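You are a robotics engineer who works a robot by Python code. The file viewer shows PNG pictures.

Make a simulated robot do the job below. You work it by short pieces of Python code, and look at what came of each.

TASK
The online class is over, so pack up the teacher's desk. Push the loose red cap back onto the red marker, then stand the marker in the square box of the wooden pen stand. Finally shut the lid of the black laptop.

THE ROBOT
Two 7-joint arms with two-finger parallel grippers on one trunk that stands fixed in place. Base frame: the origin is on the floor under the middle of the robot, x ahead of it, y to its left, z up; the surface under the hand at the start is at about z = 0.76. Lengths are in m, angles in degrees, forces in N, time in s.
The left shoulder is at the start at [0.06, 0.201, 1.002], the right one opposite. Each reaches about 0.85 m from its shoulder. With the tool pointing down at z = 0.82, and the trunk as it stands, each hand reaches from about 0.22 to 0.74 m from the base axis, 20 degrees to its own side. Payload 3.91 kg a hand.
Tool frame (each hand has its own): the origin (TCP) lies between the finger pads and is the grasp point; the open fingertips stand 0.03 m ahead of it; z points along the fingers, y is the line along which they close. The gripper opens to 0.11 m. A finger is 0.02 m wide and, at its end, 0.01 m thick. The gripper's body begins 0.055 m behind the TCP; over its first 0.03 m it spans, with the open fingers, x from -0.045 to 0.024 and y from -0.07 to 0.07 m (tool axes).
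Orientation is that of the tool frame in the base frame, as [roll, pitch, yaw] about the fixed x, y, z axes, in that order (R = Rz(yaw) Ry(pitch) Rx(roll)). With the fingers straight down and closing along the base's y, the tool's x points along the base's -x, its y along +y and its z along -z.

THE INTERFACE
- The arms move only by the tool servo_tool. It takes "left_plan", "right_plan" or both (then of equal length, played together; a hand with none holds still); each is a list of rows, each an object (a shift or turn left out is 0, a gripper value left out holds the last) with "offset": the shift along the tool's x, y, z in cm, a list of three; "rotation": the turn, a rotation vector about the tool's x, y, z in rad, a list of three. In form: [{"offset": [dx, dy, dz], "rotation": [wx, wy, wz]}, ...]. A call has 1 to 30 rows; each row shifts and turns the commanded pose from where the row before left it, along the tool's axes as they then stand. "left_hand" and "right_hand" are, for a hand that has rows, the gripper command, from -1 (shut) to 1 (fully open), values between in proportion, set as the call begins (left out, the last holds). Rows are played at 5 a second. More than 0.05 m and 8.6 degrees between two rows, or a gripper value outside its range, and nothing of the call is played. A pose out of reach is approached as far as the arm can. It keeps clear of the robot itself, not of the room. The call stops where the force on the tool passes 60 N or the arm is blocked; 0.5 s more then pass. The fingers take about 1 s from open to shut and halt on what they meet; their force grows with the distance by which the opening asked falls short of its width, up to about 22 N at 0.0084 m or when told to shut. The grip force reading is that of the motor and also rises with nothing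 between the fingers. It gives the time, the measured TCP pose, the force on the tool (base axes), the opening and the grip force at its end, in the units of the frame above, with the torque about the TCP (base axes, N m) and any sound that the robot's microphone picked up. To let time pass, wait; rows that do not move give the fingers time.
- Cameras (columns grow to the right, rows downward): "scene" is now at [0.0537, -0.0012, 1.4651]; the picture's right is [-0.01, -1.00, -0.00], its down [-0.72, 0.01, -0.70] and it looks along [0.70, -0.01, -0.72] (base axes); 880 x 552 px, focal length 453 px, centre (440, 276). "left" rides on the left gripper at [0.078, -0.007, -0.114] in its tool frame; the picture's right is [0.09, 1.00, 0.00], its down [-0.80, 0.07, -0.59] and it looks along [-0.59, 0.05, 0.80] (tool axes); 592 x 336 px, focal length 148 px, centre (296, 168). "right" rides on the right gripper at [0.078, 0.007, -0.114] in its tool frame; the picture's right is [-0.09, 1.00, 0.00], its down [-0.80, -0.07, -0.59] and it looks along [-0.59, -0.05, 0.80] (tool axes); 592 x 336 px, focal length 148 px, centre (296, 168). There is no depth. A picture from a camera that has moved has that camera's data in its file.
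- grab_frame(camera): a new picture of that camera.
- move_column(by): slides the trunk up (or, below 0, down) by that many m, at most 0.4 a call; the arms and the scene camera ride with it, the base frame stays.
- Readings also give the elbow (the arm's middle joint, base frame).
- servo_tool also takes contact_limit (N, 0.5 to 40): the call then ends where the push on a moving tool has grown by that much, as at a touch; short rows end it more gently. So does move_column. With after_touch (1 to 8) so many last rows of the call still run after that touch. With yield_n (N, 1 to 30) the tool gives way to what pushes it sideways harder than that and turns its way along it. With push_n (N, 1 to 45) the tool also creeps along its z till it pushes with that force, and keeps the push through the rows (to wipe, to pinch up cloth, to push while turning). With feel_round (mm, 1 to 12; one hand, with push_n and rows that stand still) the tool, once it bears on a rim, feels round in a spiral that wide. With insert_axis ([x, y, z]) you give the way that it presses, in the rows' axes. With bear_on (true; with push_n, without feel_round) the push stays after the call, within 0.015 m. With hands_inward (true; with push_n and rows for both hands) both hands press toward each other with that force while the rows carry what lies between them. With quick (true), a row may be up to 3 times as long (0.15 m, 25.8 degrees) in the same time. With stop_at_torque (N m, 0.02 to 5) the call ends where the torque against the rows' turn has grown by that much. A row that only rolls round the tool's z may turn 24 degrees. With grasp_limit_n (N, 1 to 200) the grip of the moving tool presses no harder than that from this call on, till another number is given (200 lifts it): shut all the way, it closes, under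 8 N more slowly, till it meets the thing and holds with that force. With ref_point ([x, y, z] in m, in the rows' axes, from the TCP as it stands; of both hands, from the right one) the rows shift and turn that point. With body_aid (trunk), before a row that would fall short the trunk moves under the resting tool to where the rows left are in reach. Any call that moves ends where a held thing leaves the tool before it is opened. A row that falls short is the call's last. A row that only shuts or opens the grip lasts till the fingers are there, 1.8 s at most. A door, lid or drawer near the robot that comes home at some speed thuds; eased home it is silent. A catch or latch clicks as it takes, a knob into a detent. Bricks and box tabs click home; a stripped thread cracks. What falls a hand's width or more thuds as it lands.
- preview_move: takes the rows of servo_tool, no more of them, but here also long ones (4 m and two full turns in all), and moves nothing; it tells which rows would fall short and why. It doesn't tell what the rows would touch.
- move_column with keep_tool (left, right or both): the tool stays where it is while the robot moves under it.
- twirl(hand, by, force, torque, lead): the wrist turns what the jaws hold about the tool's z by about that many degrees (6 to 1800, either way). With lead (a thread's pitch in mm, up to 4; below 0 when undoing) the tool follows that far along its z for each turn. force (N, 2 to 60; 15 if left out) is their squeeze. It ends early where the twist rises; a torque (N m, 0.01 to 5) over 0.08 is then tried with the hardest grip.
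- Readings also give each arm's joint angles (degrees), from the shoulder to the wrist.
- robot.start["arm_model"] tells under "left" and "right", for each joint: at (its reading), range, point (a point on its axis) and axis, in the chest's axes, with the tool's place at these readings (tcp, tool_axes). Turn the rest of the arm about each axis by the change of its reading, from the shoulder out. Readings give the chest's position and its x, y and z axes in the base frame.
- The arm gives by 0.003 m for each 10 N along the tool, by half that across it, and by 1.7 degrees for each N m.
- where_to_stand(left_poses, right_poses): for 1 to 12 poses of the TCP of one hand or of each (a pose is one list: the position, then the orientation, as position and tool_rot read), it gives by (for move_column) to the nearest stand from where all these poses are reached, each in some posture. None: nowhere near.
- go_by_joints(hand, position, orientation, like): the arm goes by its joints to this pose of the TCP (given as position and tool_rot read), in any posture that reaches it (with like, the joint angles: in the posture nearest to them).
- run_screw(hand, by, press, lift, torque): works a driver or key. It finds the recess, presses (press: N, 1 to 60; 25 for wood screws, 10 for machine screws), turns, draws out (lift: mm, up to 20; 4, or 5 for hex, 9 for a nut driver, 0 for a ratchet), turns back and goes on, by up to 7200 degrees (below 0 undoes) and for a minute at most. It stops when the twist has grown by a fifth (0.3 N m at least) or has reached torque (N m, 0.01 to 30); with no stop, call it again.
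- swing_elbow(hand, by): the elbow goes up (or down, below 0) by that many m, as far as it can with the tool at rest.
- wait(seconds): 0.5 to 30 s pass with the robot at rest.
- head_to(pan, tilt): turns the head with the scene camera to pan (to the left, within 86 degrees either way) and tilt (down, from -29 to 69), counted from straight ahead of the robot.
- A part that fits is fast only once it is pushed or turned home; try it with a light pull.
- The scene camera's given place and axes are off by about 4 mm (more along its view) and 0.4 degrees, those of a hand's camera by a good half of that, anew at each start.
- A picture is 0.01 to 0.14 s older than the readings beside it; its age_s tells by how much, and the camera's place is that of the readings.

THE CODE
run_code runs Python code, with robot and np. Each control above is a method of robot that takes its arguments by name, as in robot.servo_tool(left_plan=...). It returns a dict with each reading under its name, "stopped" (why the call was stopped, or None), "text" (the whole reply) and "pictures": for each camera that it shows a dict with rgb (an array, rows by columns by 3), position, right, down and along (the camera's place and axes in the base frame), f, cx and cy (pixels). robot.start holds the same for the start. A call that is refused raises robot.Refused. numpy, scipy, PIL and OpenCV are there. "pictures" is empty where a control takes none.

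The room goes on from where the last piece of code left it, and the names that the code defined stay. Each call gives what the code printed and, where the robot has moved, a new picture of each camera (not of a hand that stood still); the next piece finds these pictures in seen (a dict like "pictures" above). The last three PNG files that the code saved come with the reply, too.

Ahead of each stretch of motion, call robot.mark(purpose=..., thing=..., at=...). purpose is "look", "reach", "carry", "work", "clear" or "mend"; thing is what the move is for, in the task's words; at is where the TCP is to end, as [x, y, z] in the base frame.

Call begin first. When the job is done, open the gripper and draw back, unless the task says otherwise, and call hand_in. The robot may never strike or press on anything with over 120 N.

Request:
begin()

```text
The code runs in /workdir/runs/start0.
t: 0.0
left_position: [0.424, 0.1361, 1.1657]
left_tool_rot: [-179.9, 0.0, -180.0]
left_contact_force: [0.2, 1.1, -0.1]
left_moment: [-0.02, -0.01, 0.0]
left_finger_gap: 0.1099
left_grasp_force: 0.1
left_joint angles: [-31.1, 16.6, -5.1, 73.4, -16.7, 98.8, 24.8]
left_elbow: [0.142, 0.2664, 1.3228]
right_position: [0.4091, -0.1757, 1.1438]
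right_tool_rot: [180.0, -0.1, -179.9]
right_contact_force: [0.3, 1.2, -0.5]
right_moment: [0.0, -0.01, 0.0]
right_finger_gap: 0.11
right_grasp_force: 0.0
right_joint angles: [-16.1, 10.9, 7.6, 81.8, -19.8, 95.3, 23.1]
right_elbow: [0.123, -0.2989, 1.3191]
trunk travel left (down, up): [-0.446, 0.144]
chest position: [0.001, -0.0005, 1.001]
chest axes: [[1.0, 0.0, -0.0015], [0.0, 1.0, 0.0001], [0.0015, -0.0001, 1.0]]
head pan, tilt: [-0.7, 45.8]
at 0 s; pictures: scene, right, left
```

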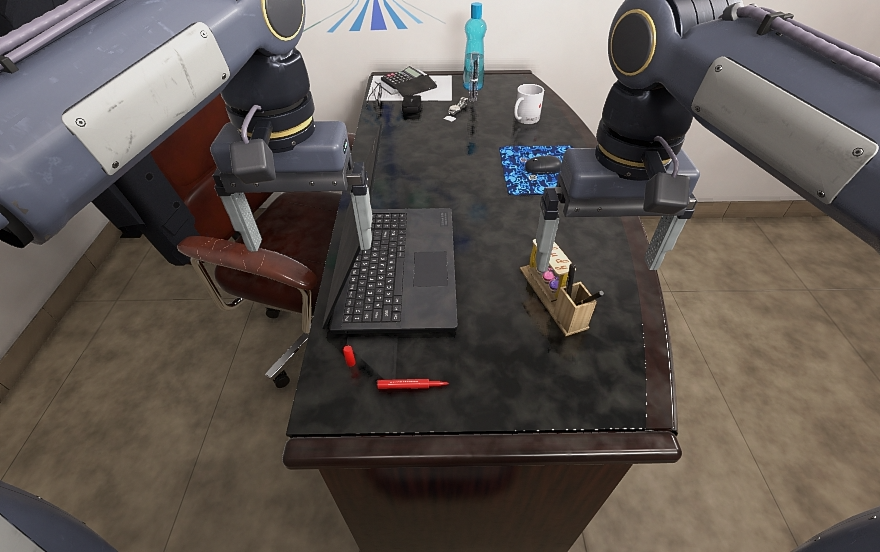

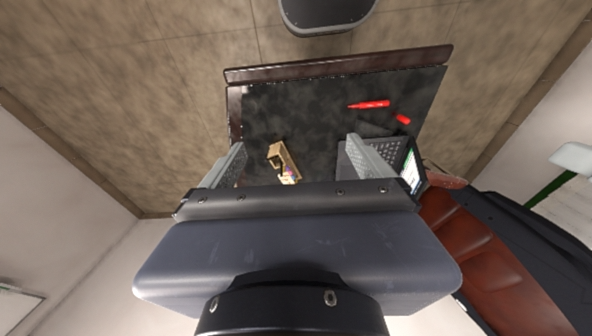

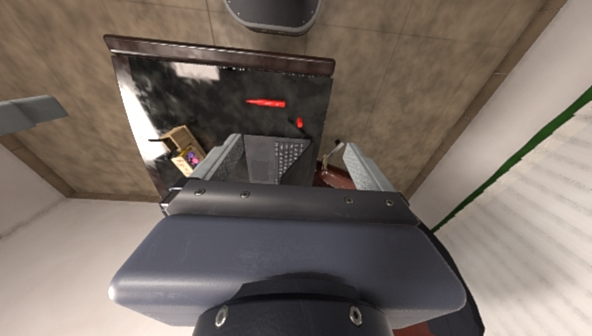

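```python
from PIL import Image
import json
S=robot.start
print(S.keys())
print(S['arm_model'])
P0=S['pictures']
for k,v in P0.items():
    print(k,{a:b for a,b in v.items() if a!='rgb'})
def crop(p,box,s,name):
    im=Image.fromarray(np.asarray(p['rgb']).astype(np.uint8)).crop(box)
    im=im.resize((im.width*s,im.height*s),Image.LANCZOS); im.save(name)
crop(P0['scene'],(320,320,470,410),8,'a.png')
crop(P0['scene'],(500,225,620,350),8,'b.png')
crop(P0['scene'],(300,170,480,350),6,'c.png')
```

```text
dict_keys(['stopped', 'text', 't', 'left_position', 'left_tool_rot', 'left_contact_force', 'left_moment', 'left_finger_gap', 'left_grasp_force', 'left_joint angles', 'left_elbow', 'right_position', 'right_tool_rot', 'right_contact_force', 'right_moment', 'right_finger_gap', 'right_grasp_force', 'right_joint angles', 'right_elbow', 'trunk travel left (down, up)', 'chest position', 'chest axes', 'head pan, tilt', 'pictures', 'arm_model'])
{'left': {'at': [-31.13, 16.57, -5.14, 73.37, -16.69, 98.8, 24.77], 'range': [[-129.0, 129.0], [-84.0, 118.0], [-147.0, 147.0], [2.0, 152.0], [-164.0, 164.0], [-115.0, 115.0], [-172.0, 172.0]], 'point': [[0.0587, 0.1463, -0.1509], [0.0585, 0.2015, 0.0003], [0.0831, 0.2208, 0.0967], [0.1405, 0.2659, 0.3218], [0.23, 0.2245, 0.3373], [0.4203, 0.1367, 0.3702], [0.4205, 0.1367, 0.3002]], 'axis': [[-0.0014, 0.343, 0.9393], [0.5175, 0.804, -0.2928], [-0.2426, -0.1903, -0.9513], [0.4419, 0.8513, -0.283], [-0.897, 0.4141, -0.155], [0.419, 0.908, 0.0008], [-0.0022, 0.0002, 1.0]], 'slides': [False, False, False, False, False, False, False], 'tcp': [0.4208, 0.1366, 0.1652], 'tool_axes': [[-1.0, 0.0001, -0.0022], [0.0001, 1.0, -0.0002], [0.0022, -0.0002, -1.0]]}, 'right': {'at': [-16.05, 10.93, 7.59, 81.83, -19.84, 95.33, 23.14], 'range': [[-129.0, 129.0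], [-84.0, 118.0], [-147.0, 147.0], [2.0, 152.0], [-164.0, 164.0], [-115.0, 115.0], [-172.0, 172.0]], 'point': [[0.0587, -0.1461, -0.1509], [0.0585, -0.2013, 0.0003], [0.0768, -0.2304, 0.0957], [0.1196, -0.2984, 0.3183], [0.211, -0.2593, 0.3277], [0.4052, -0.1763, 0.3478], [0.4053, -0.1763, 0.2778]], 'axis': [[0.0014, 0.3428, -0.9394], [-0.277, 0.9028, 0.329], [0.1808, -0.2873, 0.9406], [-0.3993, 0.8526, 0.3372], [0.9154, 0.3913, 0.0946], [-0.393, 0.9195, -0.0007], [0.0019, 0.0001, -1.0]], 'slides': [False, False, False, False, False, False, False], 'tcp': [0.4056, -0.1763, 0.1428], 'tool_axes': [[-1.0, -0.0001, -0.0019], [-0.0001, 1.0, 0.0001], [0.0019, 0.0001, -1.0]]}}
scene {'position': array([ 5.3700e-02, -1.2000e-03,  1.4651e+00]), 'right': array([-1.240e-02, -9.999e-01, -1.000e-04]), 'down': array([-0.7177,  0.009 , -0.6963]), 'along': array([ 0.6963, -0.0086, -0.7177]), 'f': 452.7, 'cx': 440.0, 'cy': 276.0, 'age_s': 0.045}
right {'position': array([ 0.3312, -0.1694,  1.2576]), 'right': array([0.088 , 0.9961, 0.0015]), 'down': array([ 0.8007, -0.0716,  0.5947]), 'along': array([ 0.5925, -0.0511, -0.804 ]), 'f': 148.4, 'cx': 296.0, 'cy': 168.0, 'age_s': 0.046}
left {'position': array([0.3482, 0.1293, 1.2799]), 'right': array([-0.0865,  0.9962,  0.0018]), 'down': array([0.8013, 0.0685, 0.5943]), 'along': array([ 0.592 ,  0.0528, -0.8042]), 'f': 148.4, 'cx': 296.0, 'cy': 168.0, 'age_s': 0.042}
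at 0 s; pictures: a.png, b.png, c.png
```

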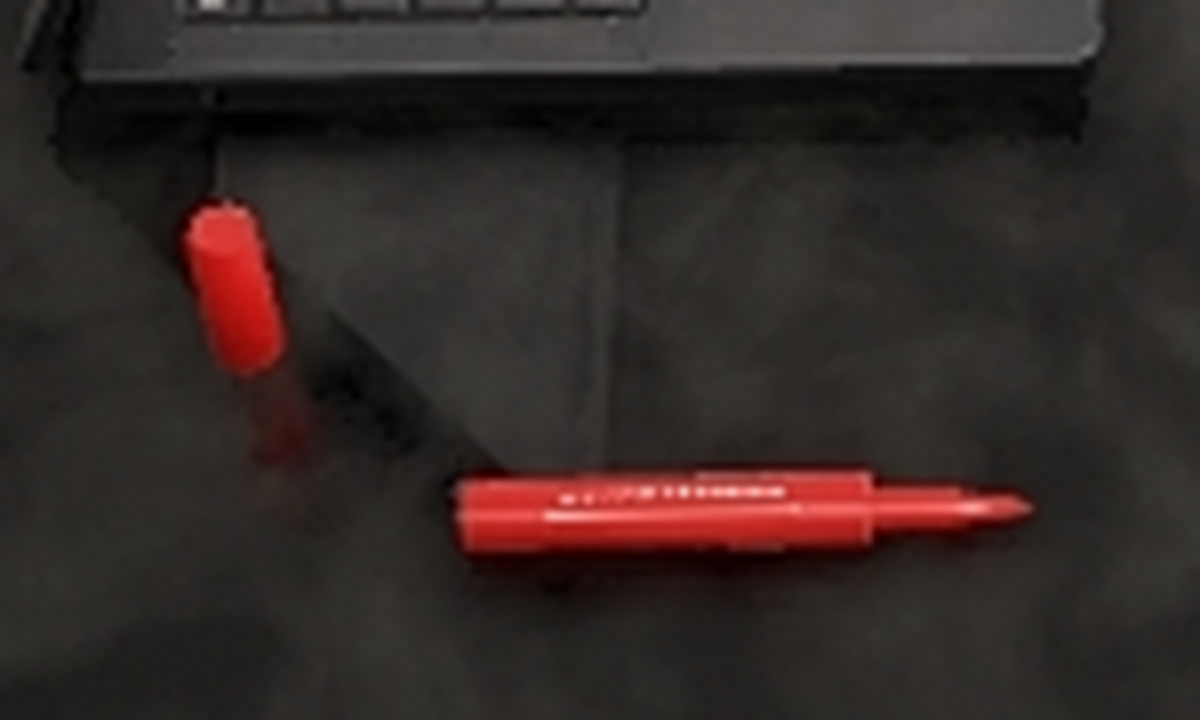

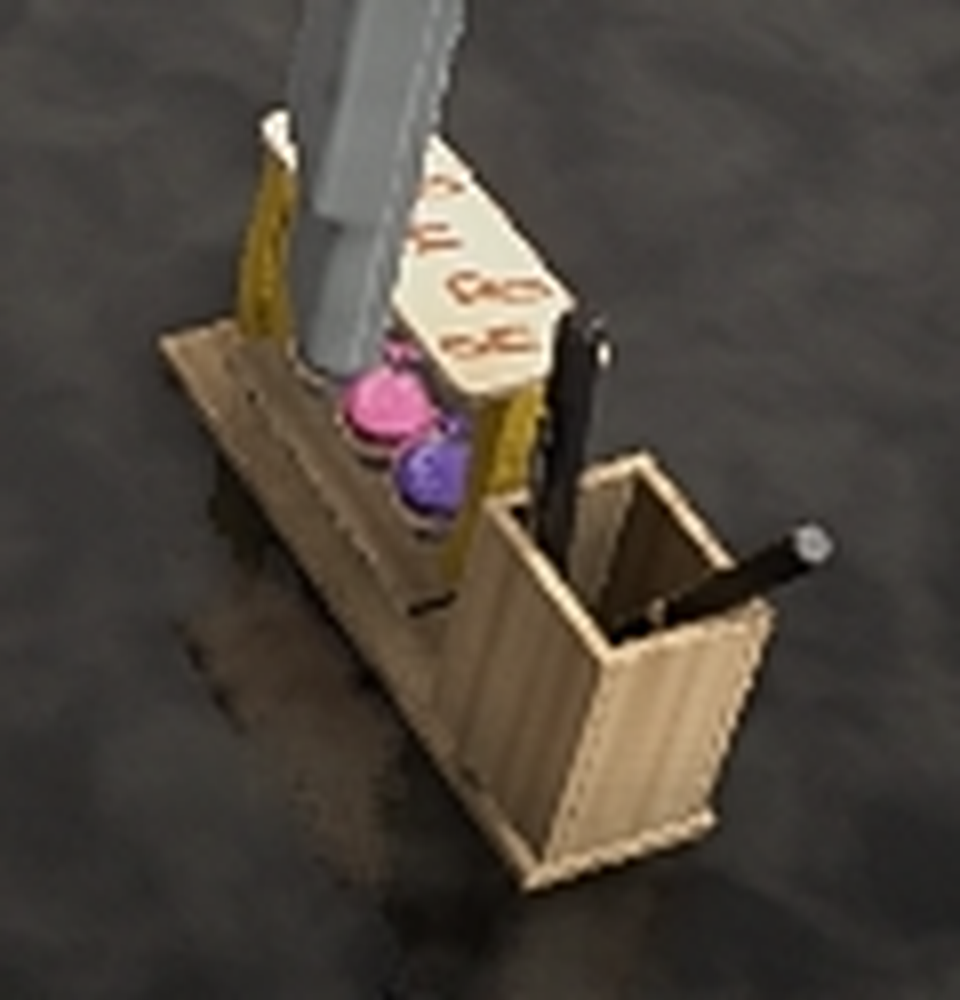

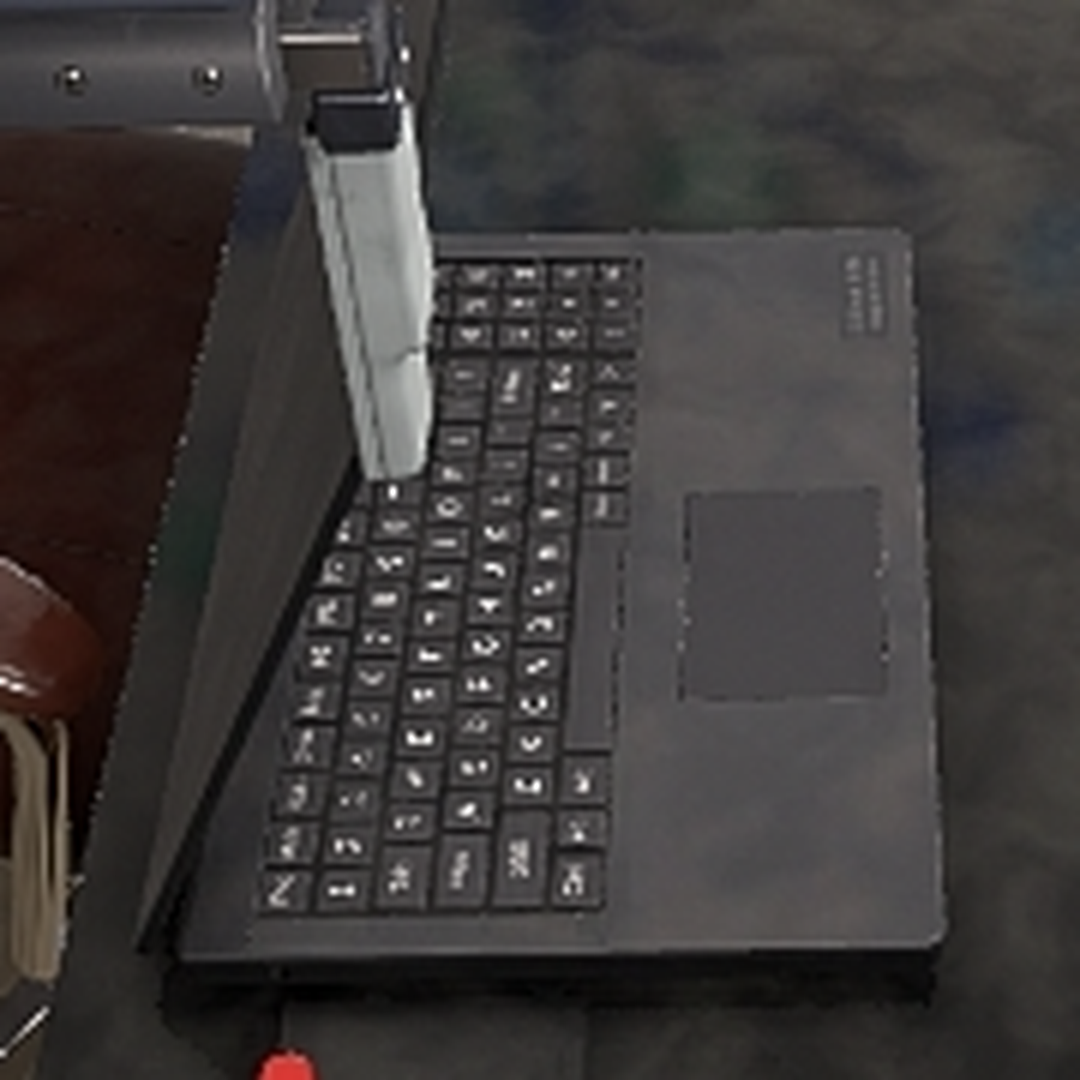

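```python
def ray(p,u,v):
    d=np.array(p['along'])+np.array(p['right'])*(u-p['cx'])/p['f']+np.array(p['down'])*(v-p['cy'])/p['f']
    return np.array(p['position']),d/np.linalg.norm(d)
def onz(p,u,v,z):
    o,d=ray(p,u,v); return o+d*(z-o[2])/d[2]
def proj(p,X):
    d=np.array(X)-np.array(p['position']); z=d@np.array(p['along'])
    return np.array([p['cx']+p['f']*(d@np.array(p['right']))/z,p['cy']+p['f']*(d@np.array(p['down']))/z])
def tri(obs):
    A=np.zeros((3,3));b=np.zeros(3)
    rs=[ray(*o) for o in obs]
    for o,d in rs:
        M=np.eye(3)-np.outer(d,d);A+=M;b+=M@o
    X=np.linalg.solve(A,b)
    return X,[round(float(np.linalg.norm(np.cross(X-o,d))),4) for o,d in rs]
np.set_printoptions(precision=4,suppress=True)
crop(P0['left'],(230,80,340,190),10,'a.png')
crop(P0['right'],(330,85,440,205),10,'b.png')
crop(P0['right'],(250,125,320,195),14,'c.png')
```

```text
at 0 s; pictures: a.png, b.png, c.png
```

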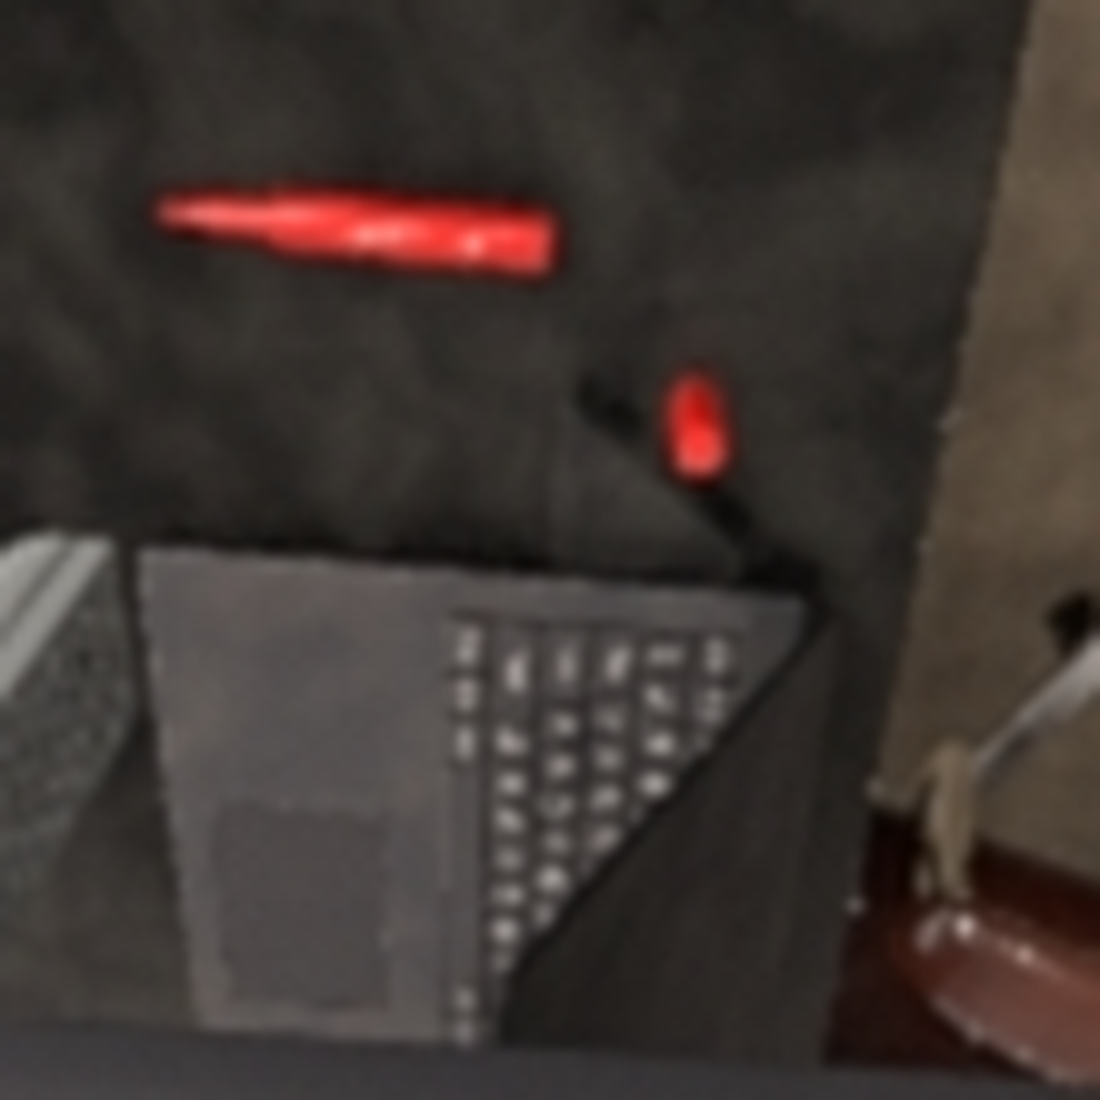

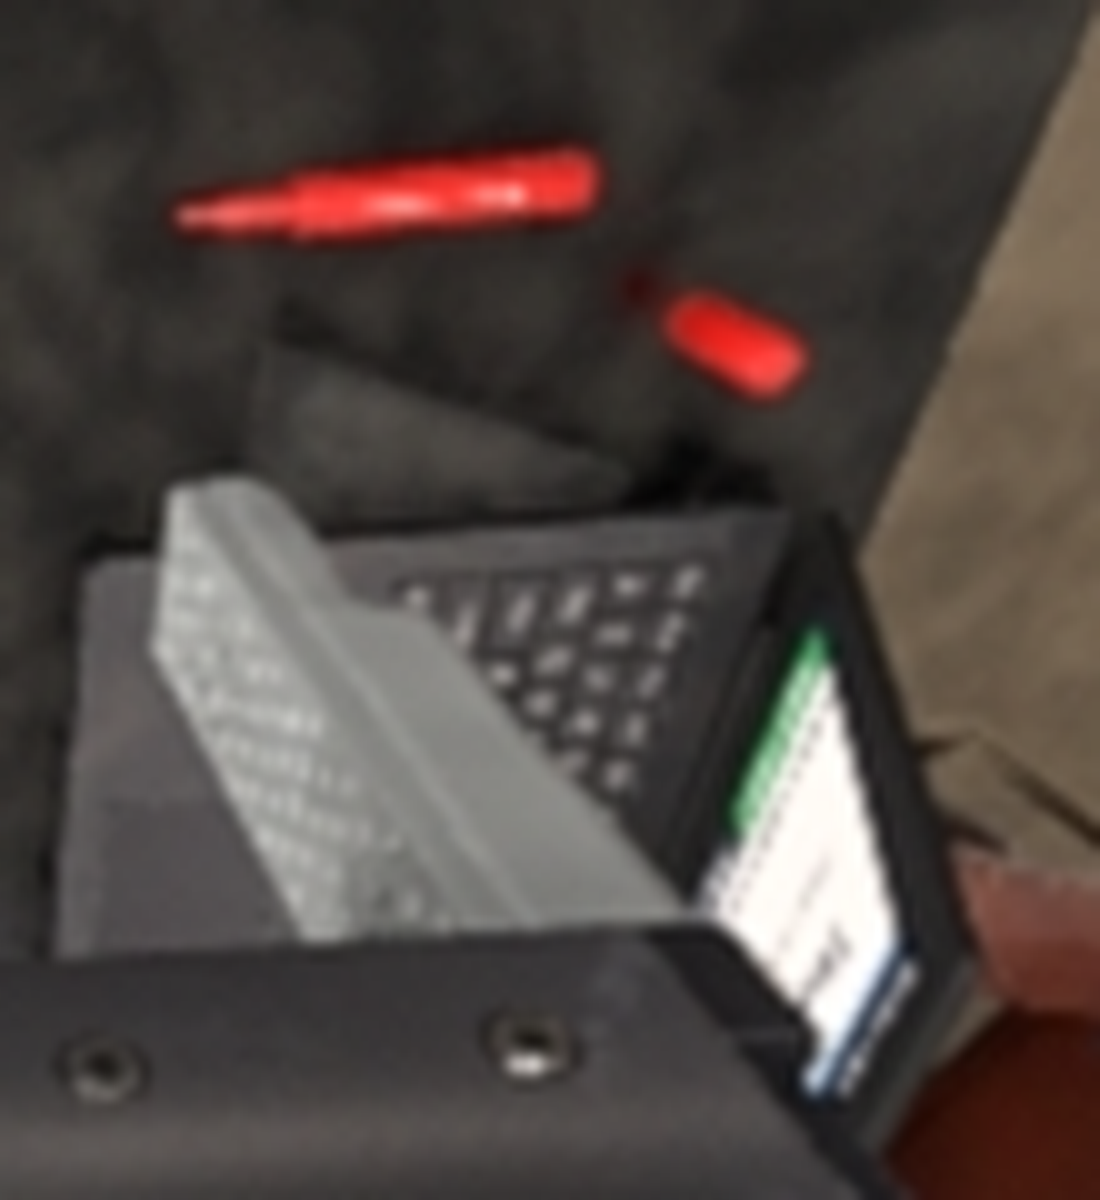

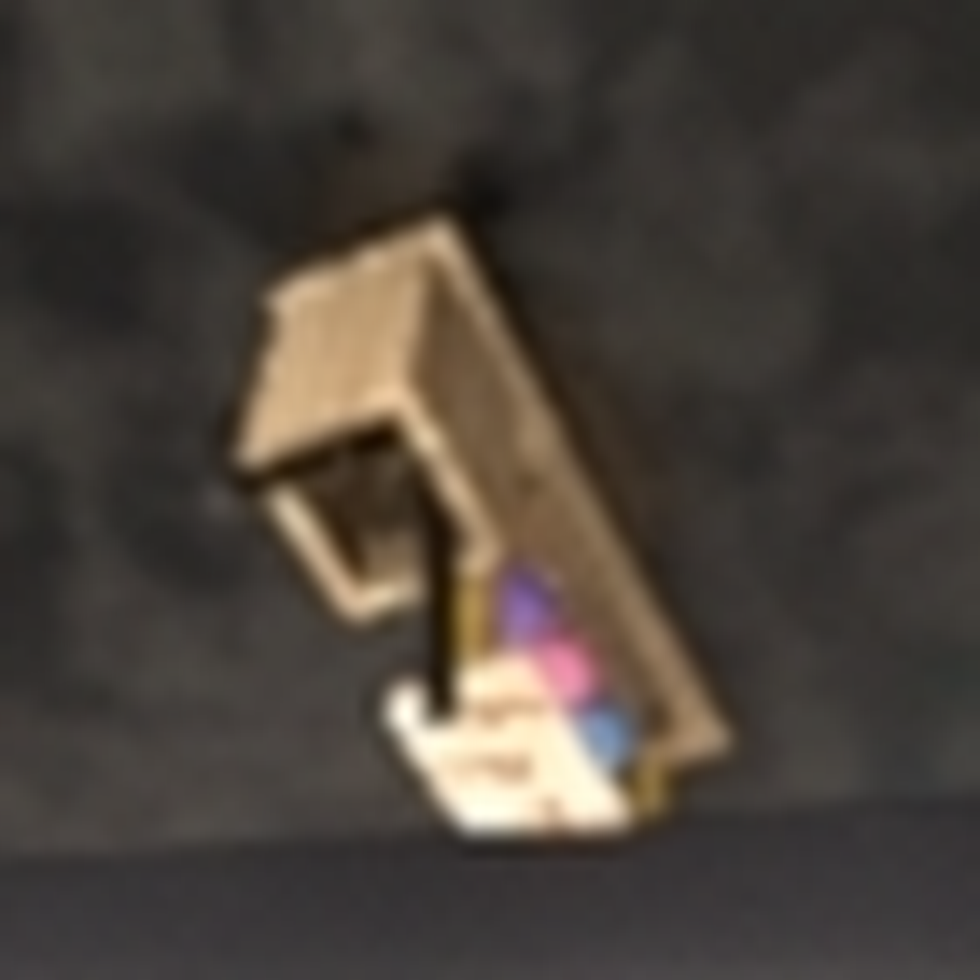

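```python
sc,L,R=P0['scene'],P0['left'],P0['right']
def z_(box,s,u,v): return (box[0]+u/s,box[1]+v/s)
sa=lambda u,v:(sc,)+z_((320,320),8,u,v)
sb=lambda u,v:(sc,)+z_((500,225),8,u,v)
scc=lambda u,v:(sc,)+z_((300,170),6,u,v)
la=lambda u,v:(L,)+z_((230,80),10,u,v)
ra=lambda u,v:(R,)+z_((330,85),10,u,v)
rc=lambda u,v:(R,)+z_((250,125),14,u,v)
print('tip',tri([sa(1033,507),la(152,211),ra(172,216)]))
print('shoulder',tri([sa(872,509),la(272,219),ra(297,205)]))
print('butt',tri([sa(460,515),la(555,243),ra(595,178)]))
print('captop',tri([sa(222,229),la(699,452),ra(778,368)]))
print('capbot',tri([sa(253,350),la(693,398),ra(694,318)]))
print('lap front near',tri([scc(942,945),la(140,548),ra(85,563)]))
print('lap back near',tri([scc(182,962),la(812,598),ra(790,512)]))
print('box near-left',tri([sb(606,660),rc(402,395)]))
print('box near-right',tri([sb(772,608),rc(240,462)]))
print('box far-right',tri([sb(644,454),rc(352,618)]))
print('box far-left',tri([sb(485,500),rc(500,555)]))
print('base near-left',tri([sb(527,885),rc(440,215)]))
print('base far-left',tri([sb(160,340),rc(735,750)]))
print('pen1 top',tri([sb(583,325),rc(437,715)]))
print('pen2 top',tri([sb(815,543),rc(218,497)]))
for n,q in [('tip',sa(1033,507)),('sh',sa(872,509)),('butt',sa(460,515))]: print(n,onz(*q,0.769))
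print('capbot',onz(*sa(253,350),0.76))
for n,q in [('fn',scc(942,945)),('ff',scc(910,230)),('bn',scc(182,962))]: print(n,onz(*q,0.78))
```

```text
tip (array([ 0.4682, -0.0213,  0.7717]), [0.0015, 0.0033, 0.0023])
shoulder (array([0.4675, 0.0156, 0.773 ]), [0.0031, 0.0029, 0.0025])
butt (array([0.4672, 0.1052, 0.7731]), [0.0037, 0.003, 0.0023])
captop (array([0.5185, 0.1571, 0.8082]), [0.003, 0.003, 0.0019])
capbot (array([0.5166, 0.156 , 0.7635]), [0.0028, 0.0023, 0.0017])
lap front near (array([ 0.5846, -0.0389,  0.7754]), [0.0014, 0.0019, 0.0024])
lap back near (array([0.5851, 0.2053, 0.7731]), [0.0037, 0.0025, 0.0013])
box near-left (array([ 0.5618, -0.2437,  0.8601]), [0.0009, 0.0009])
box near-right (array([ 0.5749, -0.2827,  0.8619]), [0.001, 0.001])
box far-right (array([ 0.6175, -0.2636,  0.8663]), [0.0007, 0.0007])
box far-left (array([ 0.6059, -0.2264,  0.8629]), [0.0004, 0.0004])
base near-left (array([ 0.5532, -0.239 ,  0.7898]), [0.0004, 0.0004])
base far-left (array([ 0.7269, -0.1773,  0.7955]), [0.0006, 0.0006])
pen1 top (array([ 0.6089, -0.2378,  0.9158]), [0.0001, 0.0001])
pen2 top (array([ 0.5582, -0.2775,  0.9019]), [0.001, 0.001])
tip [ 0.4683 -0.0222  0.769 ]
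sh [0.4682 0.0129 0.769 ]
butt [0.4679 0.1024 0.769 ]
capbot [0.5165 0.1546 0.76  ]
fn [ 0.5817 -0.04    0.78  ]
ff [ 0.9505 -0.0411  0.78  ]
bn [0.578  0.1995 0.78  ]
at 0 s; pictures: none, as the robot has not moved
```

```python
def grab(cam,n=1):
    ps=[robot.grab_frame(camera=cam)['pictures'][cam] for i in range(n)]
    p=dict(ps[-1]); p['rgb']=np.mean([np.asarray(q['rgb'],float) for q in ps],0); return p
g=grab('scene',6); gl=grab('left',6); gr=grab('right',6)
def cropn(p,box,s,name,gam=1.0,mode=Image.BICUBIC):
    a=(np.clip(np.asarray(p['rgb'],float)/255,0,1)**gam*255).astype(np.uint8)
    im=Image.fromarray(a).crop(box); im=im.resize((im.width*s,im.height*s),mode); im.save(name)
cropn(g,(334,338,366,376),24,'a.png')
cropn(gl,(288,110,312,134),30,'b.png')
cropn(g,(300,80,480,350),4,'c.png',0.55)
print(g['rgb'][343:368,341:358,0].astype(int)); print(g['rgb'][343:368,341:358,1].astype(int))
```

```text
[[ 21  22  24  23  20  26  49  45  45  45  46  49  52  53  54  52  52]
 [ 19  20  27  27  27  49  58  57  52  51  51  52  54  56  56  54  54]
 [ 25  28  33  37  57  65  82 133  78  68  57  55  54  55  55  57  58]
 [ 27  28  38  77 165 190 189 186 195 175  83  61  56  55  56  57  58]
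 [ 29  31  63 174 202 208 208 207 202 190 145  77  60  57  57  60  59]
 [ 27  33  82 202 210 214 215 215 213 207 174  87  63  57  57  57  57]
 [ 29  50 134 208 215 215 216 217 216 213 190 102  69  59  56  56  56]
 [ 26  47 117 191 221 221 220 220 220 215 200 147  79  60  55  54  54]
 [ 24  39  95 160 186 208 215 220 215 213 209 160  79  59  54  53  54]
 [ 20  31  76 148 170 186 195 203 209 214 212 175  81  54  54  54  54]
 [ 27  28  57 137 164 182 193 201 209 216 213 191  91  50  45  54  56]
 [ 36  34  47 116 155 175 188 196 204 212 211 196 146  63  41  42  50]
 [ 39  40  38  92 143 170 183 193 201 209 210 203 160  68  46  42  48]
 [ 40  41  47  67 131 160 176 186 195 201 206 201 182  79  50  43  47]
 [ 39  40  45  65 118 150 169 180 189 198 202 200 181  93  51  45  45]
 [ 39  39  42  59 107 139 160 171 180 189 195 196 183 131  57  46  44]
 [ 40  40  41  51  95 126 152 165 175 183 190 194 189 146  69  49  44]
 [ 41  40  40  45  71 111 138 155 163 172 181 186 182 156  81  50  43]
 [ 43  41  40  43  61 105 124 145 155 163 174 182 181 159  98  50  42]
 [ 41  40  39  41  53  90 112 134 144 152 161 170 171 158 100  49  39]
 [ 41  38  37  39  47  80 101 123 135 146 152 160 159 153  95  47  36]
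 [ 41  39  38  40  44  60  88 108 126 139 144 150 147 125  67  47  35]
 [ 41  40  39  39  41  50  74  90 107 119 122 128 120  77  57  45  37]
 [ 41  40  39  39  41  45  54  67  79  97  96  78  68  63  54  44  37]
 [ 39  39  41  40  41  42  44  48  47  57  57  55  54  54  52  47  37]]
[[19 20 22 20 15 20 43 39 40 42 43 46 49 51 52 50 50]
 [17 18 22 17 11 29 37 36 35 40 45 47 51 53 54 51 52]
 [22 23 19  7  8  6 21 74 26 30 36 46 50 52 52 54 55]
 [23 17  6 11 69 80 75 74 93 94 31 38 49 52 52 54 55]
 [23 10  8 74 70 62 60 60 61 67 59 36 48 53 54 57 56]
 [16  0  5 80 63 57 57 57 57 63 65 31 45 52 53 54 54]
 [14  7 43 75 61 56 56 57 56 60 66 29 41 52 53 53 54]
 [13  3 25 56 65 60 58 57 57 55 61 53 36 47 51 51 52]
 [13  3 13 31 31 44 49 53 47 47 57 47 22 42 50 51 51]
 [13  4  7 30 19 22 25 31 36 43 51 51 13 32 49 52 52]
 [22  8  1 31 22 21 24 27 34 42 47 55  9 17 36 51 54]
 [32 20  3 25 23 21 22 24 29 36 40 46 44 16 28 39 48]
 [35 31  7 18 24 22 22 24 27 32 35 43 42 11 29 38 46]
 [38 36 27 10 27 21 20 21 23 26 29 35 55 14 30 39 45]
 [37 36 33 21 27 20 19 21 23 26 27 32 46 16 24 39 43]
 [37 37 33 26 29 20 18 18 19 22 23 26 38 37 18 36 42]
 [38 37 34 27 32 21 18 19 20 22 23 26 36 39 20 36 41]
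 [39 38 36 30 24 21 15 17 16 17 20 22 27 40 23 32 39]
 [40 39 37 33 26 29 13 15 16 17 20 24 27 37 32 28 37]
 [39 37 37 34 28 28 14 14 13 13 16 18 21 35 30 24 33]
 [39 36 35 34 29 32 17 12 11 14 13 16 19 41 31 24 31]
 [39 37 36 36 33 28 22 12 13 16 15 20 29 38 20 29 30]
 [39 38 37 37 35 31 31 21 18 18 18 29 37 21 26 30 29]
 [39 38 37 37 37 36 34 31 26 32 30 20 22 30 32 29 27]
 [37 36 38 37 38 37 36 33 23 25 24 25 28 31 32 30 26]]
at 0 s; pictures: a.png, b.png, c.png
```

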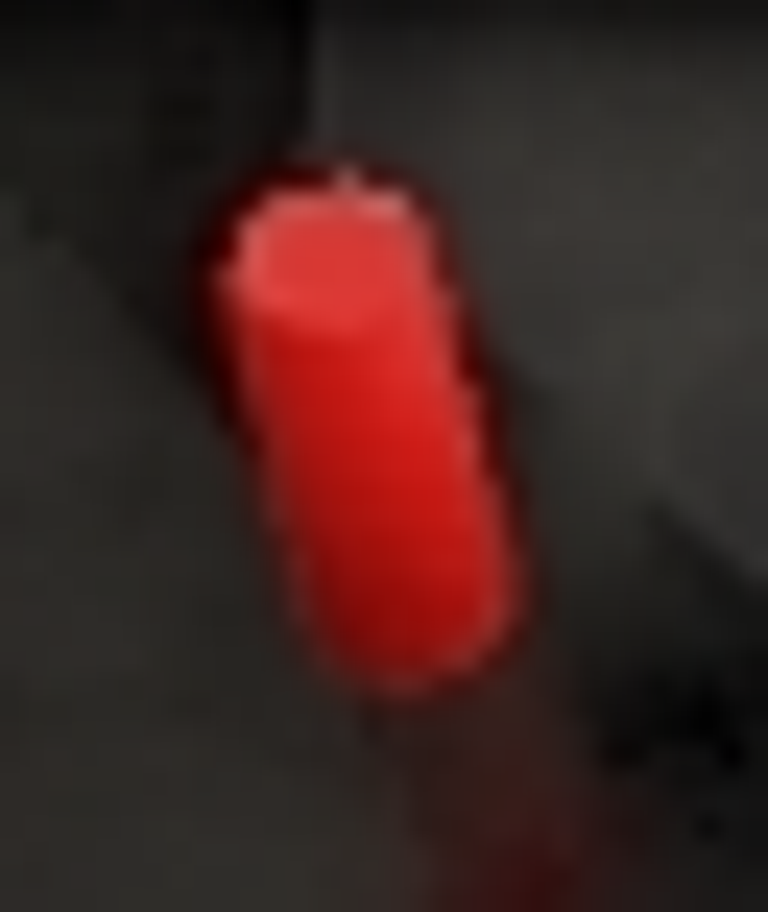

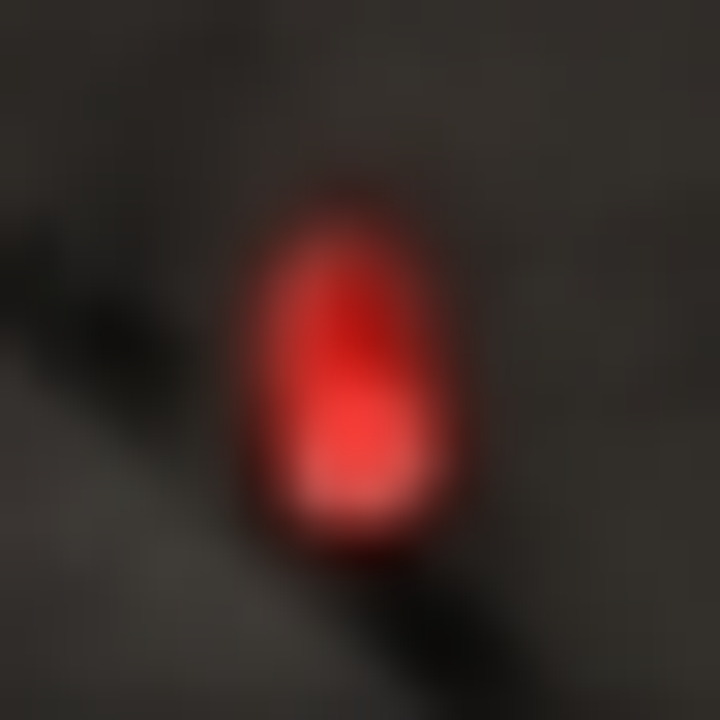

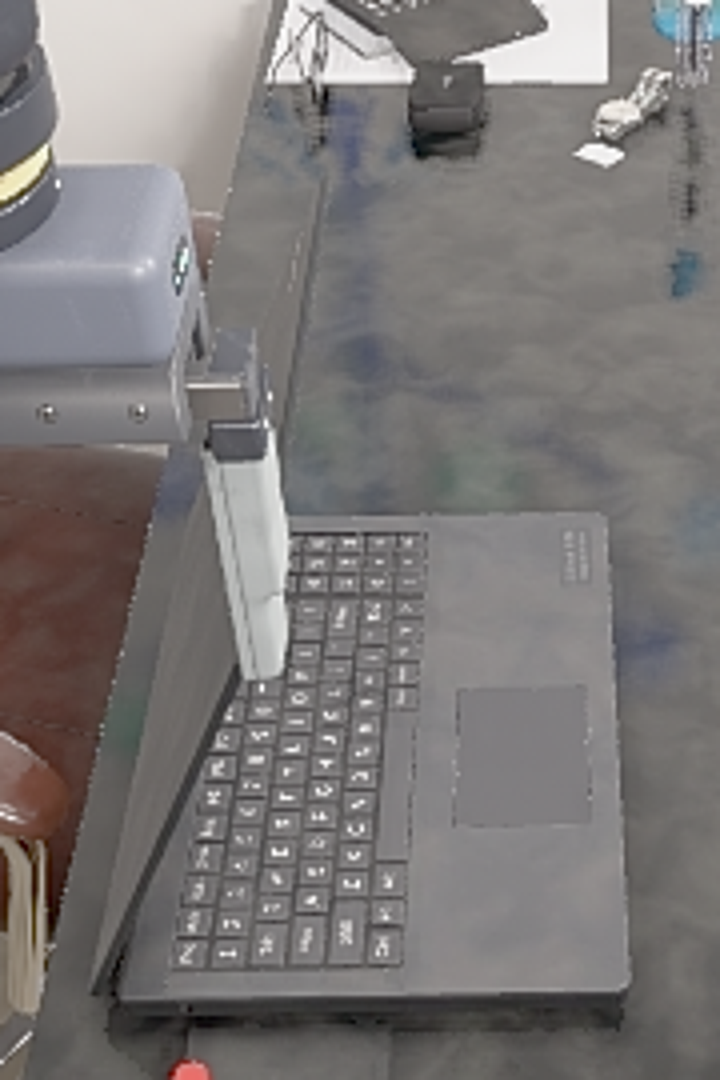

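```python
from scipy.spatial.transform import Rotation as Ro, Slerp
from scipy.interpolate import CubicSpline, PchipInterpolator
def onx(p,u,v,x):
    o,d=ray(p,u,v); return o+d*(x-o[0])/d[0]
print('lid far top',onx(sc,381.3,124.5,0.957),'near top',onx(R,427,181,0.585), 'lid back bottom',onx(*scc(140,950),0.583))
last=dict(S)
def pose(h,r=None):
    r=r or last
    return np.array(r[h+'_position'],float),Ro.from_euler('xyz',r[h+'_tool_rot'],degrees=True)
def frame(z,y):
    z=np.array(z,float);z/=np.linalg.norm(z);y=np.array(y,float);y-=z*(y@z);y/=np.linalg.norm(y)
    return Ro.from_matrix(np.c_[np.cross(y,z),y,z])
def bez(pts,s):
    p=[np.array(q,float) for q in pts]
    while len(p)>1: p=[a*(1-s)+b*s for a,b in zip(p[:-1],p[1:])]
    return p[0]
def ease(t,a=0.3):
    t=np.clip(t,0,1);v=1/(1-a)
    return v*t*t/(2*a) if t<a else (1-v*(1-t)**2/(2*a) if t>1-a else v*(t-a/2))
def path(p0,R0,pts,R1,n,tp=(0,1),tr=(0,1)):
    out=[];rv=(R0.inv()*R1).as_rotvec()
    for k in range(1,n+1):
        t=k/n
        out.append((bez([p0]+list(pts),ease((t-tp[0])/(tp[1]-tp[0]))),R0*Ro.from_rotvec(rv*ease((t-tr[0])/(tr[1]-tr[0])))))
    return out
def rows(p0,R0,ps):
    out=[]
    for p,Rr in ps:
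        out.append({'offset':[float(x) for x in R0.inv().apply(p-p0)*100],'rotation':[float(x) for x in (R0.inv()*Rr).as_rotvec()]})
        p0,R0=p,Rr
    return out
def mx(rw): return round(max(np.linalg.norm(r['offset']) for r in rw),2),round(np.degrees(max(np.linalg.norm(r['rotation']) for r in rw)),2)
def go(**k):
    global last
    r=robot.servo_tool(**k); last={**last,**r}; print(r['text']); return r
t=np.radians(10)
Rcap=frame([np.sin(t),0,-np.cos(t)],[0,1,0])
cap=np.array([0.5175,0.156,0.792])
zc=Rcap.apply([0,0,1])
Tcap=cap-0.015*zc
pre=Tcap-0.06*zc
p0,R0=pose('right')
rw=rows(p0,R0,path(p0,R0,[[0.43,-0.10,0.95],[0.48,0.15,0.92],pre],Rcap,17))
print(mx(rw),pre)
r=robot.preview_move(right_plan=rw); print(r)
Rm=frame([0,0,-1],[-1,0,0]); print(Rm.as_matrix())
Rup=frame([0,-1,0],[-1,0,0]); print(Rup.as_matrix())
e=lambda Rr:list(Rr.as_euler('xyz',degrees=True))
print(robot.where_to_stand(left_poses=[[0.468,0.055,0.793]+e(Rm),[0.45,-0.08,0.87]+e(Rup)],right_poses=[list(Tcap)+e(Rcap),[0.59,-0.254,1.02]+e(Rcap)]))
```

```text
lid far top [0.957  0.1125 0.9984] near top [0.585  0.1124 1.0003] lid back bottom [0.583  0.2135 0.7799]
(np.float64(4.71), np.float64(0.85)) [0.5045 0.156  0.8659]
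{'stopped': None, 'text': 'right hand would fall short: row 9, 10, 11, 12, 13, 14, 15, 16 (row 9: the arm would meet the other arm; short by 0.005 m and 0.0 degrees; another posture of the arm reaches the last pose; with body_aid the robot looks for a place from which the rows are in reach)', 'right hand would fall short': 'row 9, 10, 11, 12, 13, 14, 15, 16 (row 9: the arm would meet the other arm; short by 0.005 m and 0.0 degrees; another posture of the arm reaches the last pose; with body_aid the robot looks for a place from which the rows are in reach)', 'pictures': {}}
[[ 0. -1.  0.]
 [-1.  0. -0.]
 [ 0.  0. -1.]]
[[ 0. -1.  0.]
 [ 0.  0. -1.]
 [ 1.  0.  0.]]
solution.py:74: UserWarning: Gimbal lock detected. Setting third angle to zero since it is not possible to uniquely determine all angles.
{'stopped': None, 'text': 'by: 0.1', 'by': 0.1, 'pictures': {}}
at 0 s; pictures: scene
```

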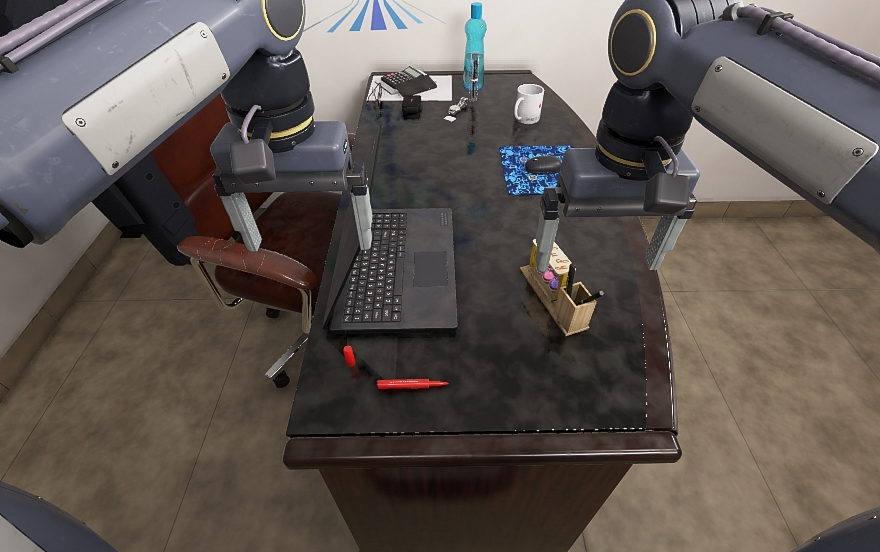

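```python
import warnings; warnings.filterwarnings('ignore')
for nm,k in [('Lpick',dict(left_poses=[[0.468,0.055,0.793]+e(Rm)])),('Lup',dict(left_poses=[[0.45,-0.08,0.87]+e(Rup)])),('Rcap',dict(right_poses=[list(Tcap)+e(Rcap)])),('Rbox',dict(right_poses=[[0.59,-0.254,1.02]+e(Rcap)]))]:
    print(nm,robot.where_to_stand(**k)['text'])
AM=S['arm_model']
def fk(h,q,chest=None):
    m=AM[h];Rr=np.eye(3);tt=np.zeros(3);pts=[]
    for i in range(7):
        a=np.array(m['axis'][i]);p=np.array(m['point'][i]);pts.append(Rr@p+tt)
        Ri=Ro.from_rotvec(a/np.linalg.norm(a)*np.radians(q[i]-m['at'][i])).as_matrix()
        tt=Rr@(p-Ri@p)+tt;Rr=Rr@Ri
    c=np.array(last['chest position'] if chest is None else chest)
    return Rr@np.array(m['tcp'])+tt+c,Ro.from_matrix(Rr@np.array(m['tool_axes']).T),np.array(pts)+c
from scipy.optimize import least_squares
def ik(h,p,Rr,q0,chest=None):
    rg=np.array(AM[h]['range']);q0=np.clip(np.array(q0,float),rg[:,0]+.01,rg[:,1]-.01)
    def f(q):
        a,b,_=fk(h,q,chest);return np.r_[(a-p)*1000,np.degrees((b.inv()*Rr).as_rotvec())*3,(q-q0)*0.05]
    s=least_squares(f,q0,bounds=(rg[:,0],rg[:,1]));return s.x,np.linalg.norm(s.fun[:6])
def follow(h,ps,q):
    for p,Rr in ps: q,er=ik(h,p,Rr,q)
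    print(h,q.round(0),round(er,2),'elbow',fk(h,q)[2][3],'wrist',fk(h,q)[2][5]);return q
pl,Rl=pose('left')
a=path(pl,Rl,[[0.468,0.055,0.793]],Rm,17)
q=follow('left',a,last['left_joint angles'])
for yaw in (0,20,40):
  for zz in (0.87,0.93):
    Ru=Ro.from_euler('z',yaw,degrees=True)*Rup
    b=path(*a[-1],[[0.45,-0.05,zz]],Ru,13)
    print(yaw,zz);follow('left',b,q)
    rl=rows(pl,Rl,[a[-1],b[-1]]); rr=rows(p0,R0,[(np.array([0.45,-0.25,1.05]),Rcap),(np.array([0.45,-0.25,1.05]),Rcap)])
    print(robot.preview_move(left_plan=rl,right_plan=rr)['text'])
qr=follow('right',path(p0,R0,[[0.43,-0.10,0.95],[0.48,0.15,0.92],pre],Rcap,17),last['right_joint angles'])
for ctl in ([[0.44,-0.15,0.88],[0.49,0.05,0.865]],[[0.46,-0.17,0.85],[0.5,0.0,0.86]]):
    rw=rows(p0,R0,path(p0,R0,ctl+[pre],Rcap,18)+[(Tcap,Rcap)])
    print(mx(rw),robot.preview_move(right_plan=rw)['text'])
```

```text
Lpick by: 0.0
Lup by: 0.0
Rcap by: 0.0
Rbox by: 0.1
left [-34.  54. -22.  96.  -2.  39. 111.] 0.0 elbow [0.2852 0.1248 1.2411] wrist [0.4679 0.055  0.998 ]
0 0.87
left [ 37.  78.  49. 101.  34.  35.  45.] 0.0 elbow [0.3246 0.4107 0.9974] wrist [0.4499 0.155  0.8701]
every row is in reach
0 0.93
left [ 33.  67.  49. 104.  46.  37.  44.] 0.0 elbow [0.3213 0.4049 1.0655] wrist [0.4499 0.155  0.9301]
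every row is in reach
20 0.87
left [ 52.  97.  65. 115.   4.   1.  61.] 0.0 elbow [0.2682 0.4339 0.873 ] wrist [0.3798 0.1426 0.8701]
every row is in reach
20 0.93
left [ 48.  89.  70. 118.  14.  -3.  61.] 0.0 elbow [0.2854 0.4399 0.9229] wrist [0.3798 0.1426 0.9301]
every row is in reach
40 0.87
left [ 44.  93.  55. 124. -33. -37. 100.] 0.0 elbow [0.3005 0.4167 0.903 ] wrist [0.3181 0.107  0.87  ]
every row is in reach
40 0.93
left [ 40.  83.  61. 128. -21. -40. 101.] 0.0 elbow [0.3174 0.4167 0.9671] wrist [0.3181 0.107  0.93  ]
every row is in reach
right [-39.  65.   5.  65. -31.  59.  58.] 0.0 elbow [ 0.2996 -0.0704  1.1997] wrist [0.4689 0.156  1.0677]
(np.float64(6.0), np.float64(0.8)) every row is in reach
(np.float64(6.0), np.float64(0.8)) every row is in reach
at 0 s; pictures: scene
```

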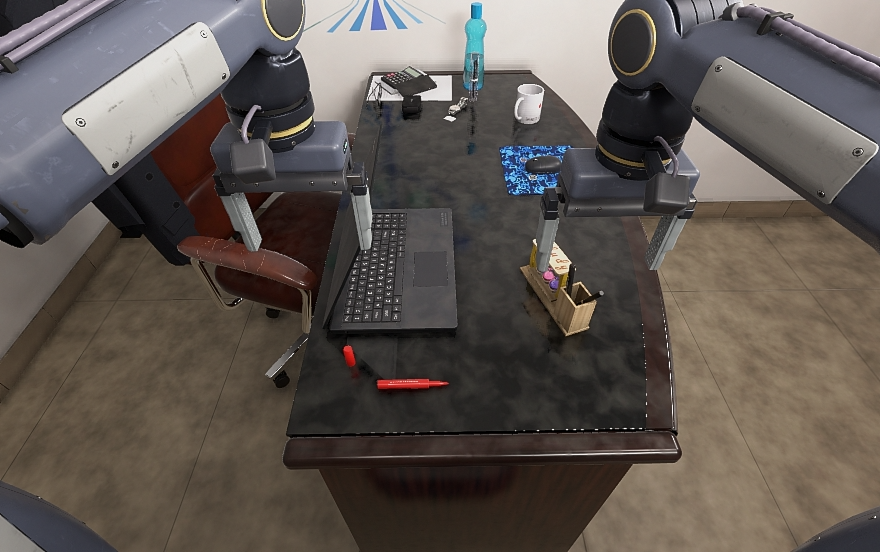

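```python
print(robot.preview_move(right_plan=rows(p0,R0,[(np.array([0.59,-0.254,1.03]),Rcap),(np.array([0.59,-0.254,0.93]),Rcap)]))['text'])
pre=Tcap-0.05*zc
n=17
rr=rows(p0,R0,path(p0,R0,[[0.44,-0.12,0.97],[0.485,0.12,0.90],pre],Rcap,n))
rl=rows(pl,Rl,path(pl,Rl,[[0.42,0.26,1.15]],Rm,n,tp=(0,0.7)))
print(mx(rr),mx(rl))
pv=robot.preview_move(right_plan=rr,left_plan=rl)['text'];print(pv)
if pv.startswith('every'):
    robot.mark(purpose='reach',thing='red cap',at=[float(x) for x in Tcap])
    r=go(right_plan=rr,left_plan=rl,right_hand=-0.1,left_hand=-0.1)
```

```text
every row is in reach
(np.float64(4.54), np.float64(0.85)) (np.float64(1.5), np.float64(7.56))
every row is in reach
t: 4.5
left_position: [0.4183, 0.261, 1.1512]
left_tool_rot: [179.9, 0.1, -90.1]
left_contact_force: [-0.2, 0.6, 0.2]
left_moment: [-0.02, -0.05, -0.02]
left_finger_gap: 0.05
left_grasp_force: 0.1
left_joint angles: [-26.7, 9.0, -19.1, 77.8, -17.0, 96.1, 96.1]
left_elbow: [0.107, 0.2947, 1.3204]
right_position: [0.5042, 0.1559, 0.8545]
right_tool_rot: [-179.8, 9.8, 179.6]
right_contact_force: [0.2, -0.4, 0.4]
right_moment: [0.03, 0.02, -0.01]
right_finger_gap: 0.0497
right_grasp_force: 0.1
right_joint angles: [-38.8, 65.9, 4.2, 65.9, -30.6, 58.0, 58.0]
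right_elbow: [0.2996, -0.0677, 1.1956]
left joints allow a turn about the tool's z of: [270.0, -80.0]
right joints allow a turn about the tool's z of: [150.0, -240.0]
trunk travel left (down, up): [-0.446, 0.144]
chest position: [0.0012, 0.0018, 1.0012]
chest axes: [[1.0, 0.0, -0.0018], [0.0, 1.0, -0.0011], [0.0018, 0.0011, 1.0]]
head pan, tilt: [-0.7, 45.8]
at 5 s; pictures: scene, right, left
```

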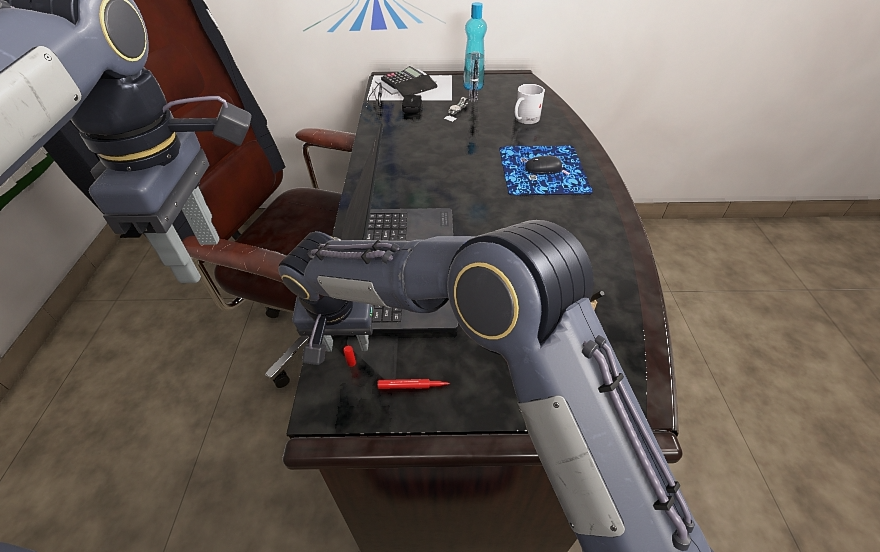

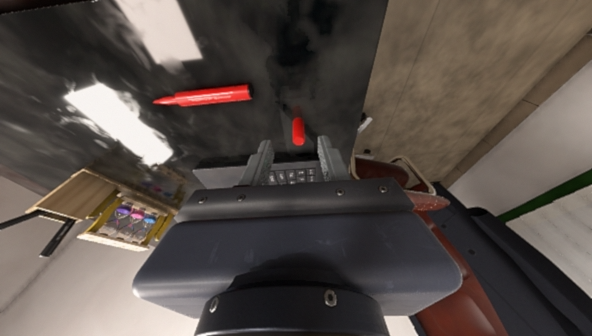

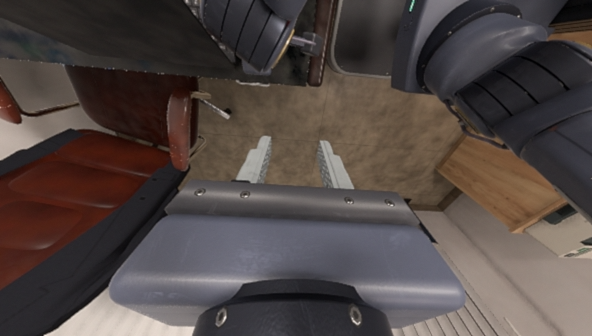

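```python
R1=grab('right',3); S1=seen['scene']
print({a:b for a,b in R1.items() if a!='rgb'})
cropn(R1,(250,100,346,180),12,'a.png')
cropn(R1,(145,70,265,120),10,'b.png')
cropn(R1,(0,150,190,270),7,'c.png')
p,Rr=pose('right')
for y in(-0.025,0.025):
    for x in (-0.01,0.01): print(x,y,(proj(R1,p+Rr.apply([x,y,0.03]))-[250,100])*12)
for z in (0.762,0.807): print((proj(R1,[0.5175,0.156,z])-[250,100])*12)
```

```text
{'position': array([0.4091, 0.1632, 0.9549]), 'right': array([0.0934, 0.9955, 0.0111]), 'down': array([ 0.6864, -0.0725,  0.7236]), 'along': array([ 0.7213, -0.0599, -0.6901]), 'f': 148.4, 'cx': 296.0, 'cy': 168.0, 'age_s': 0.033}
-0.01 -0.025 [305.0813 658.8064]
0.01 -0.025 [266.8418 466.378 ]
-0.01 0.025 [832.1996 619.1588]
0.01 0.025 [833.655  420.4684]
[558.8609 272.2351]
[564.963  499.7018]
at 5 s; pictures: a.png, b.png, c.png
```

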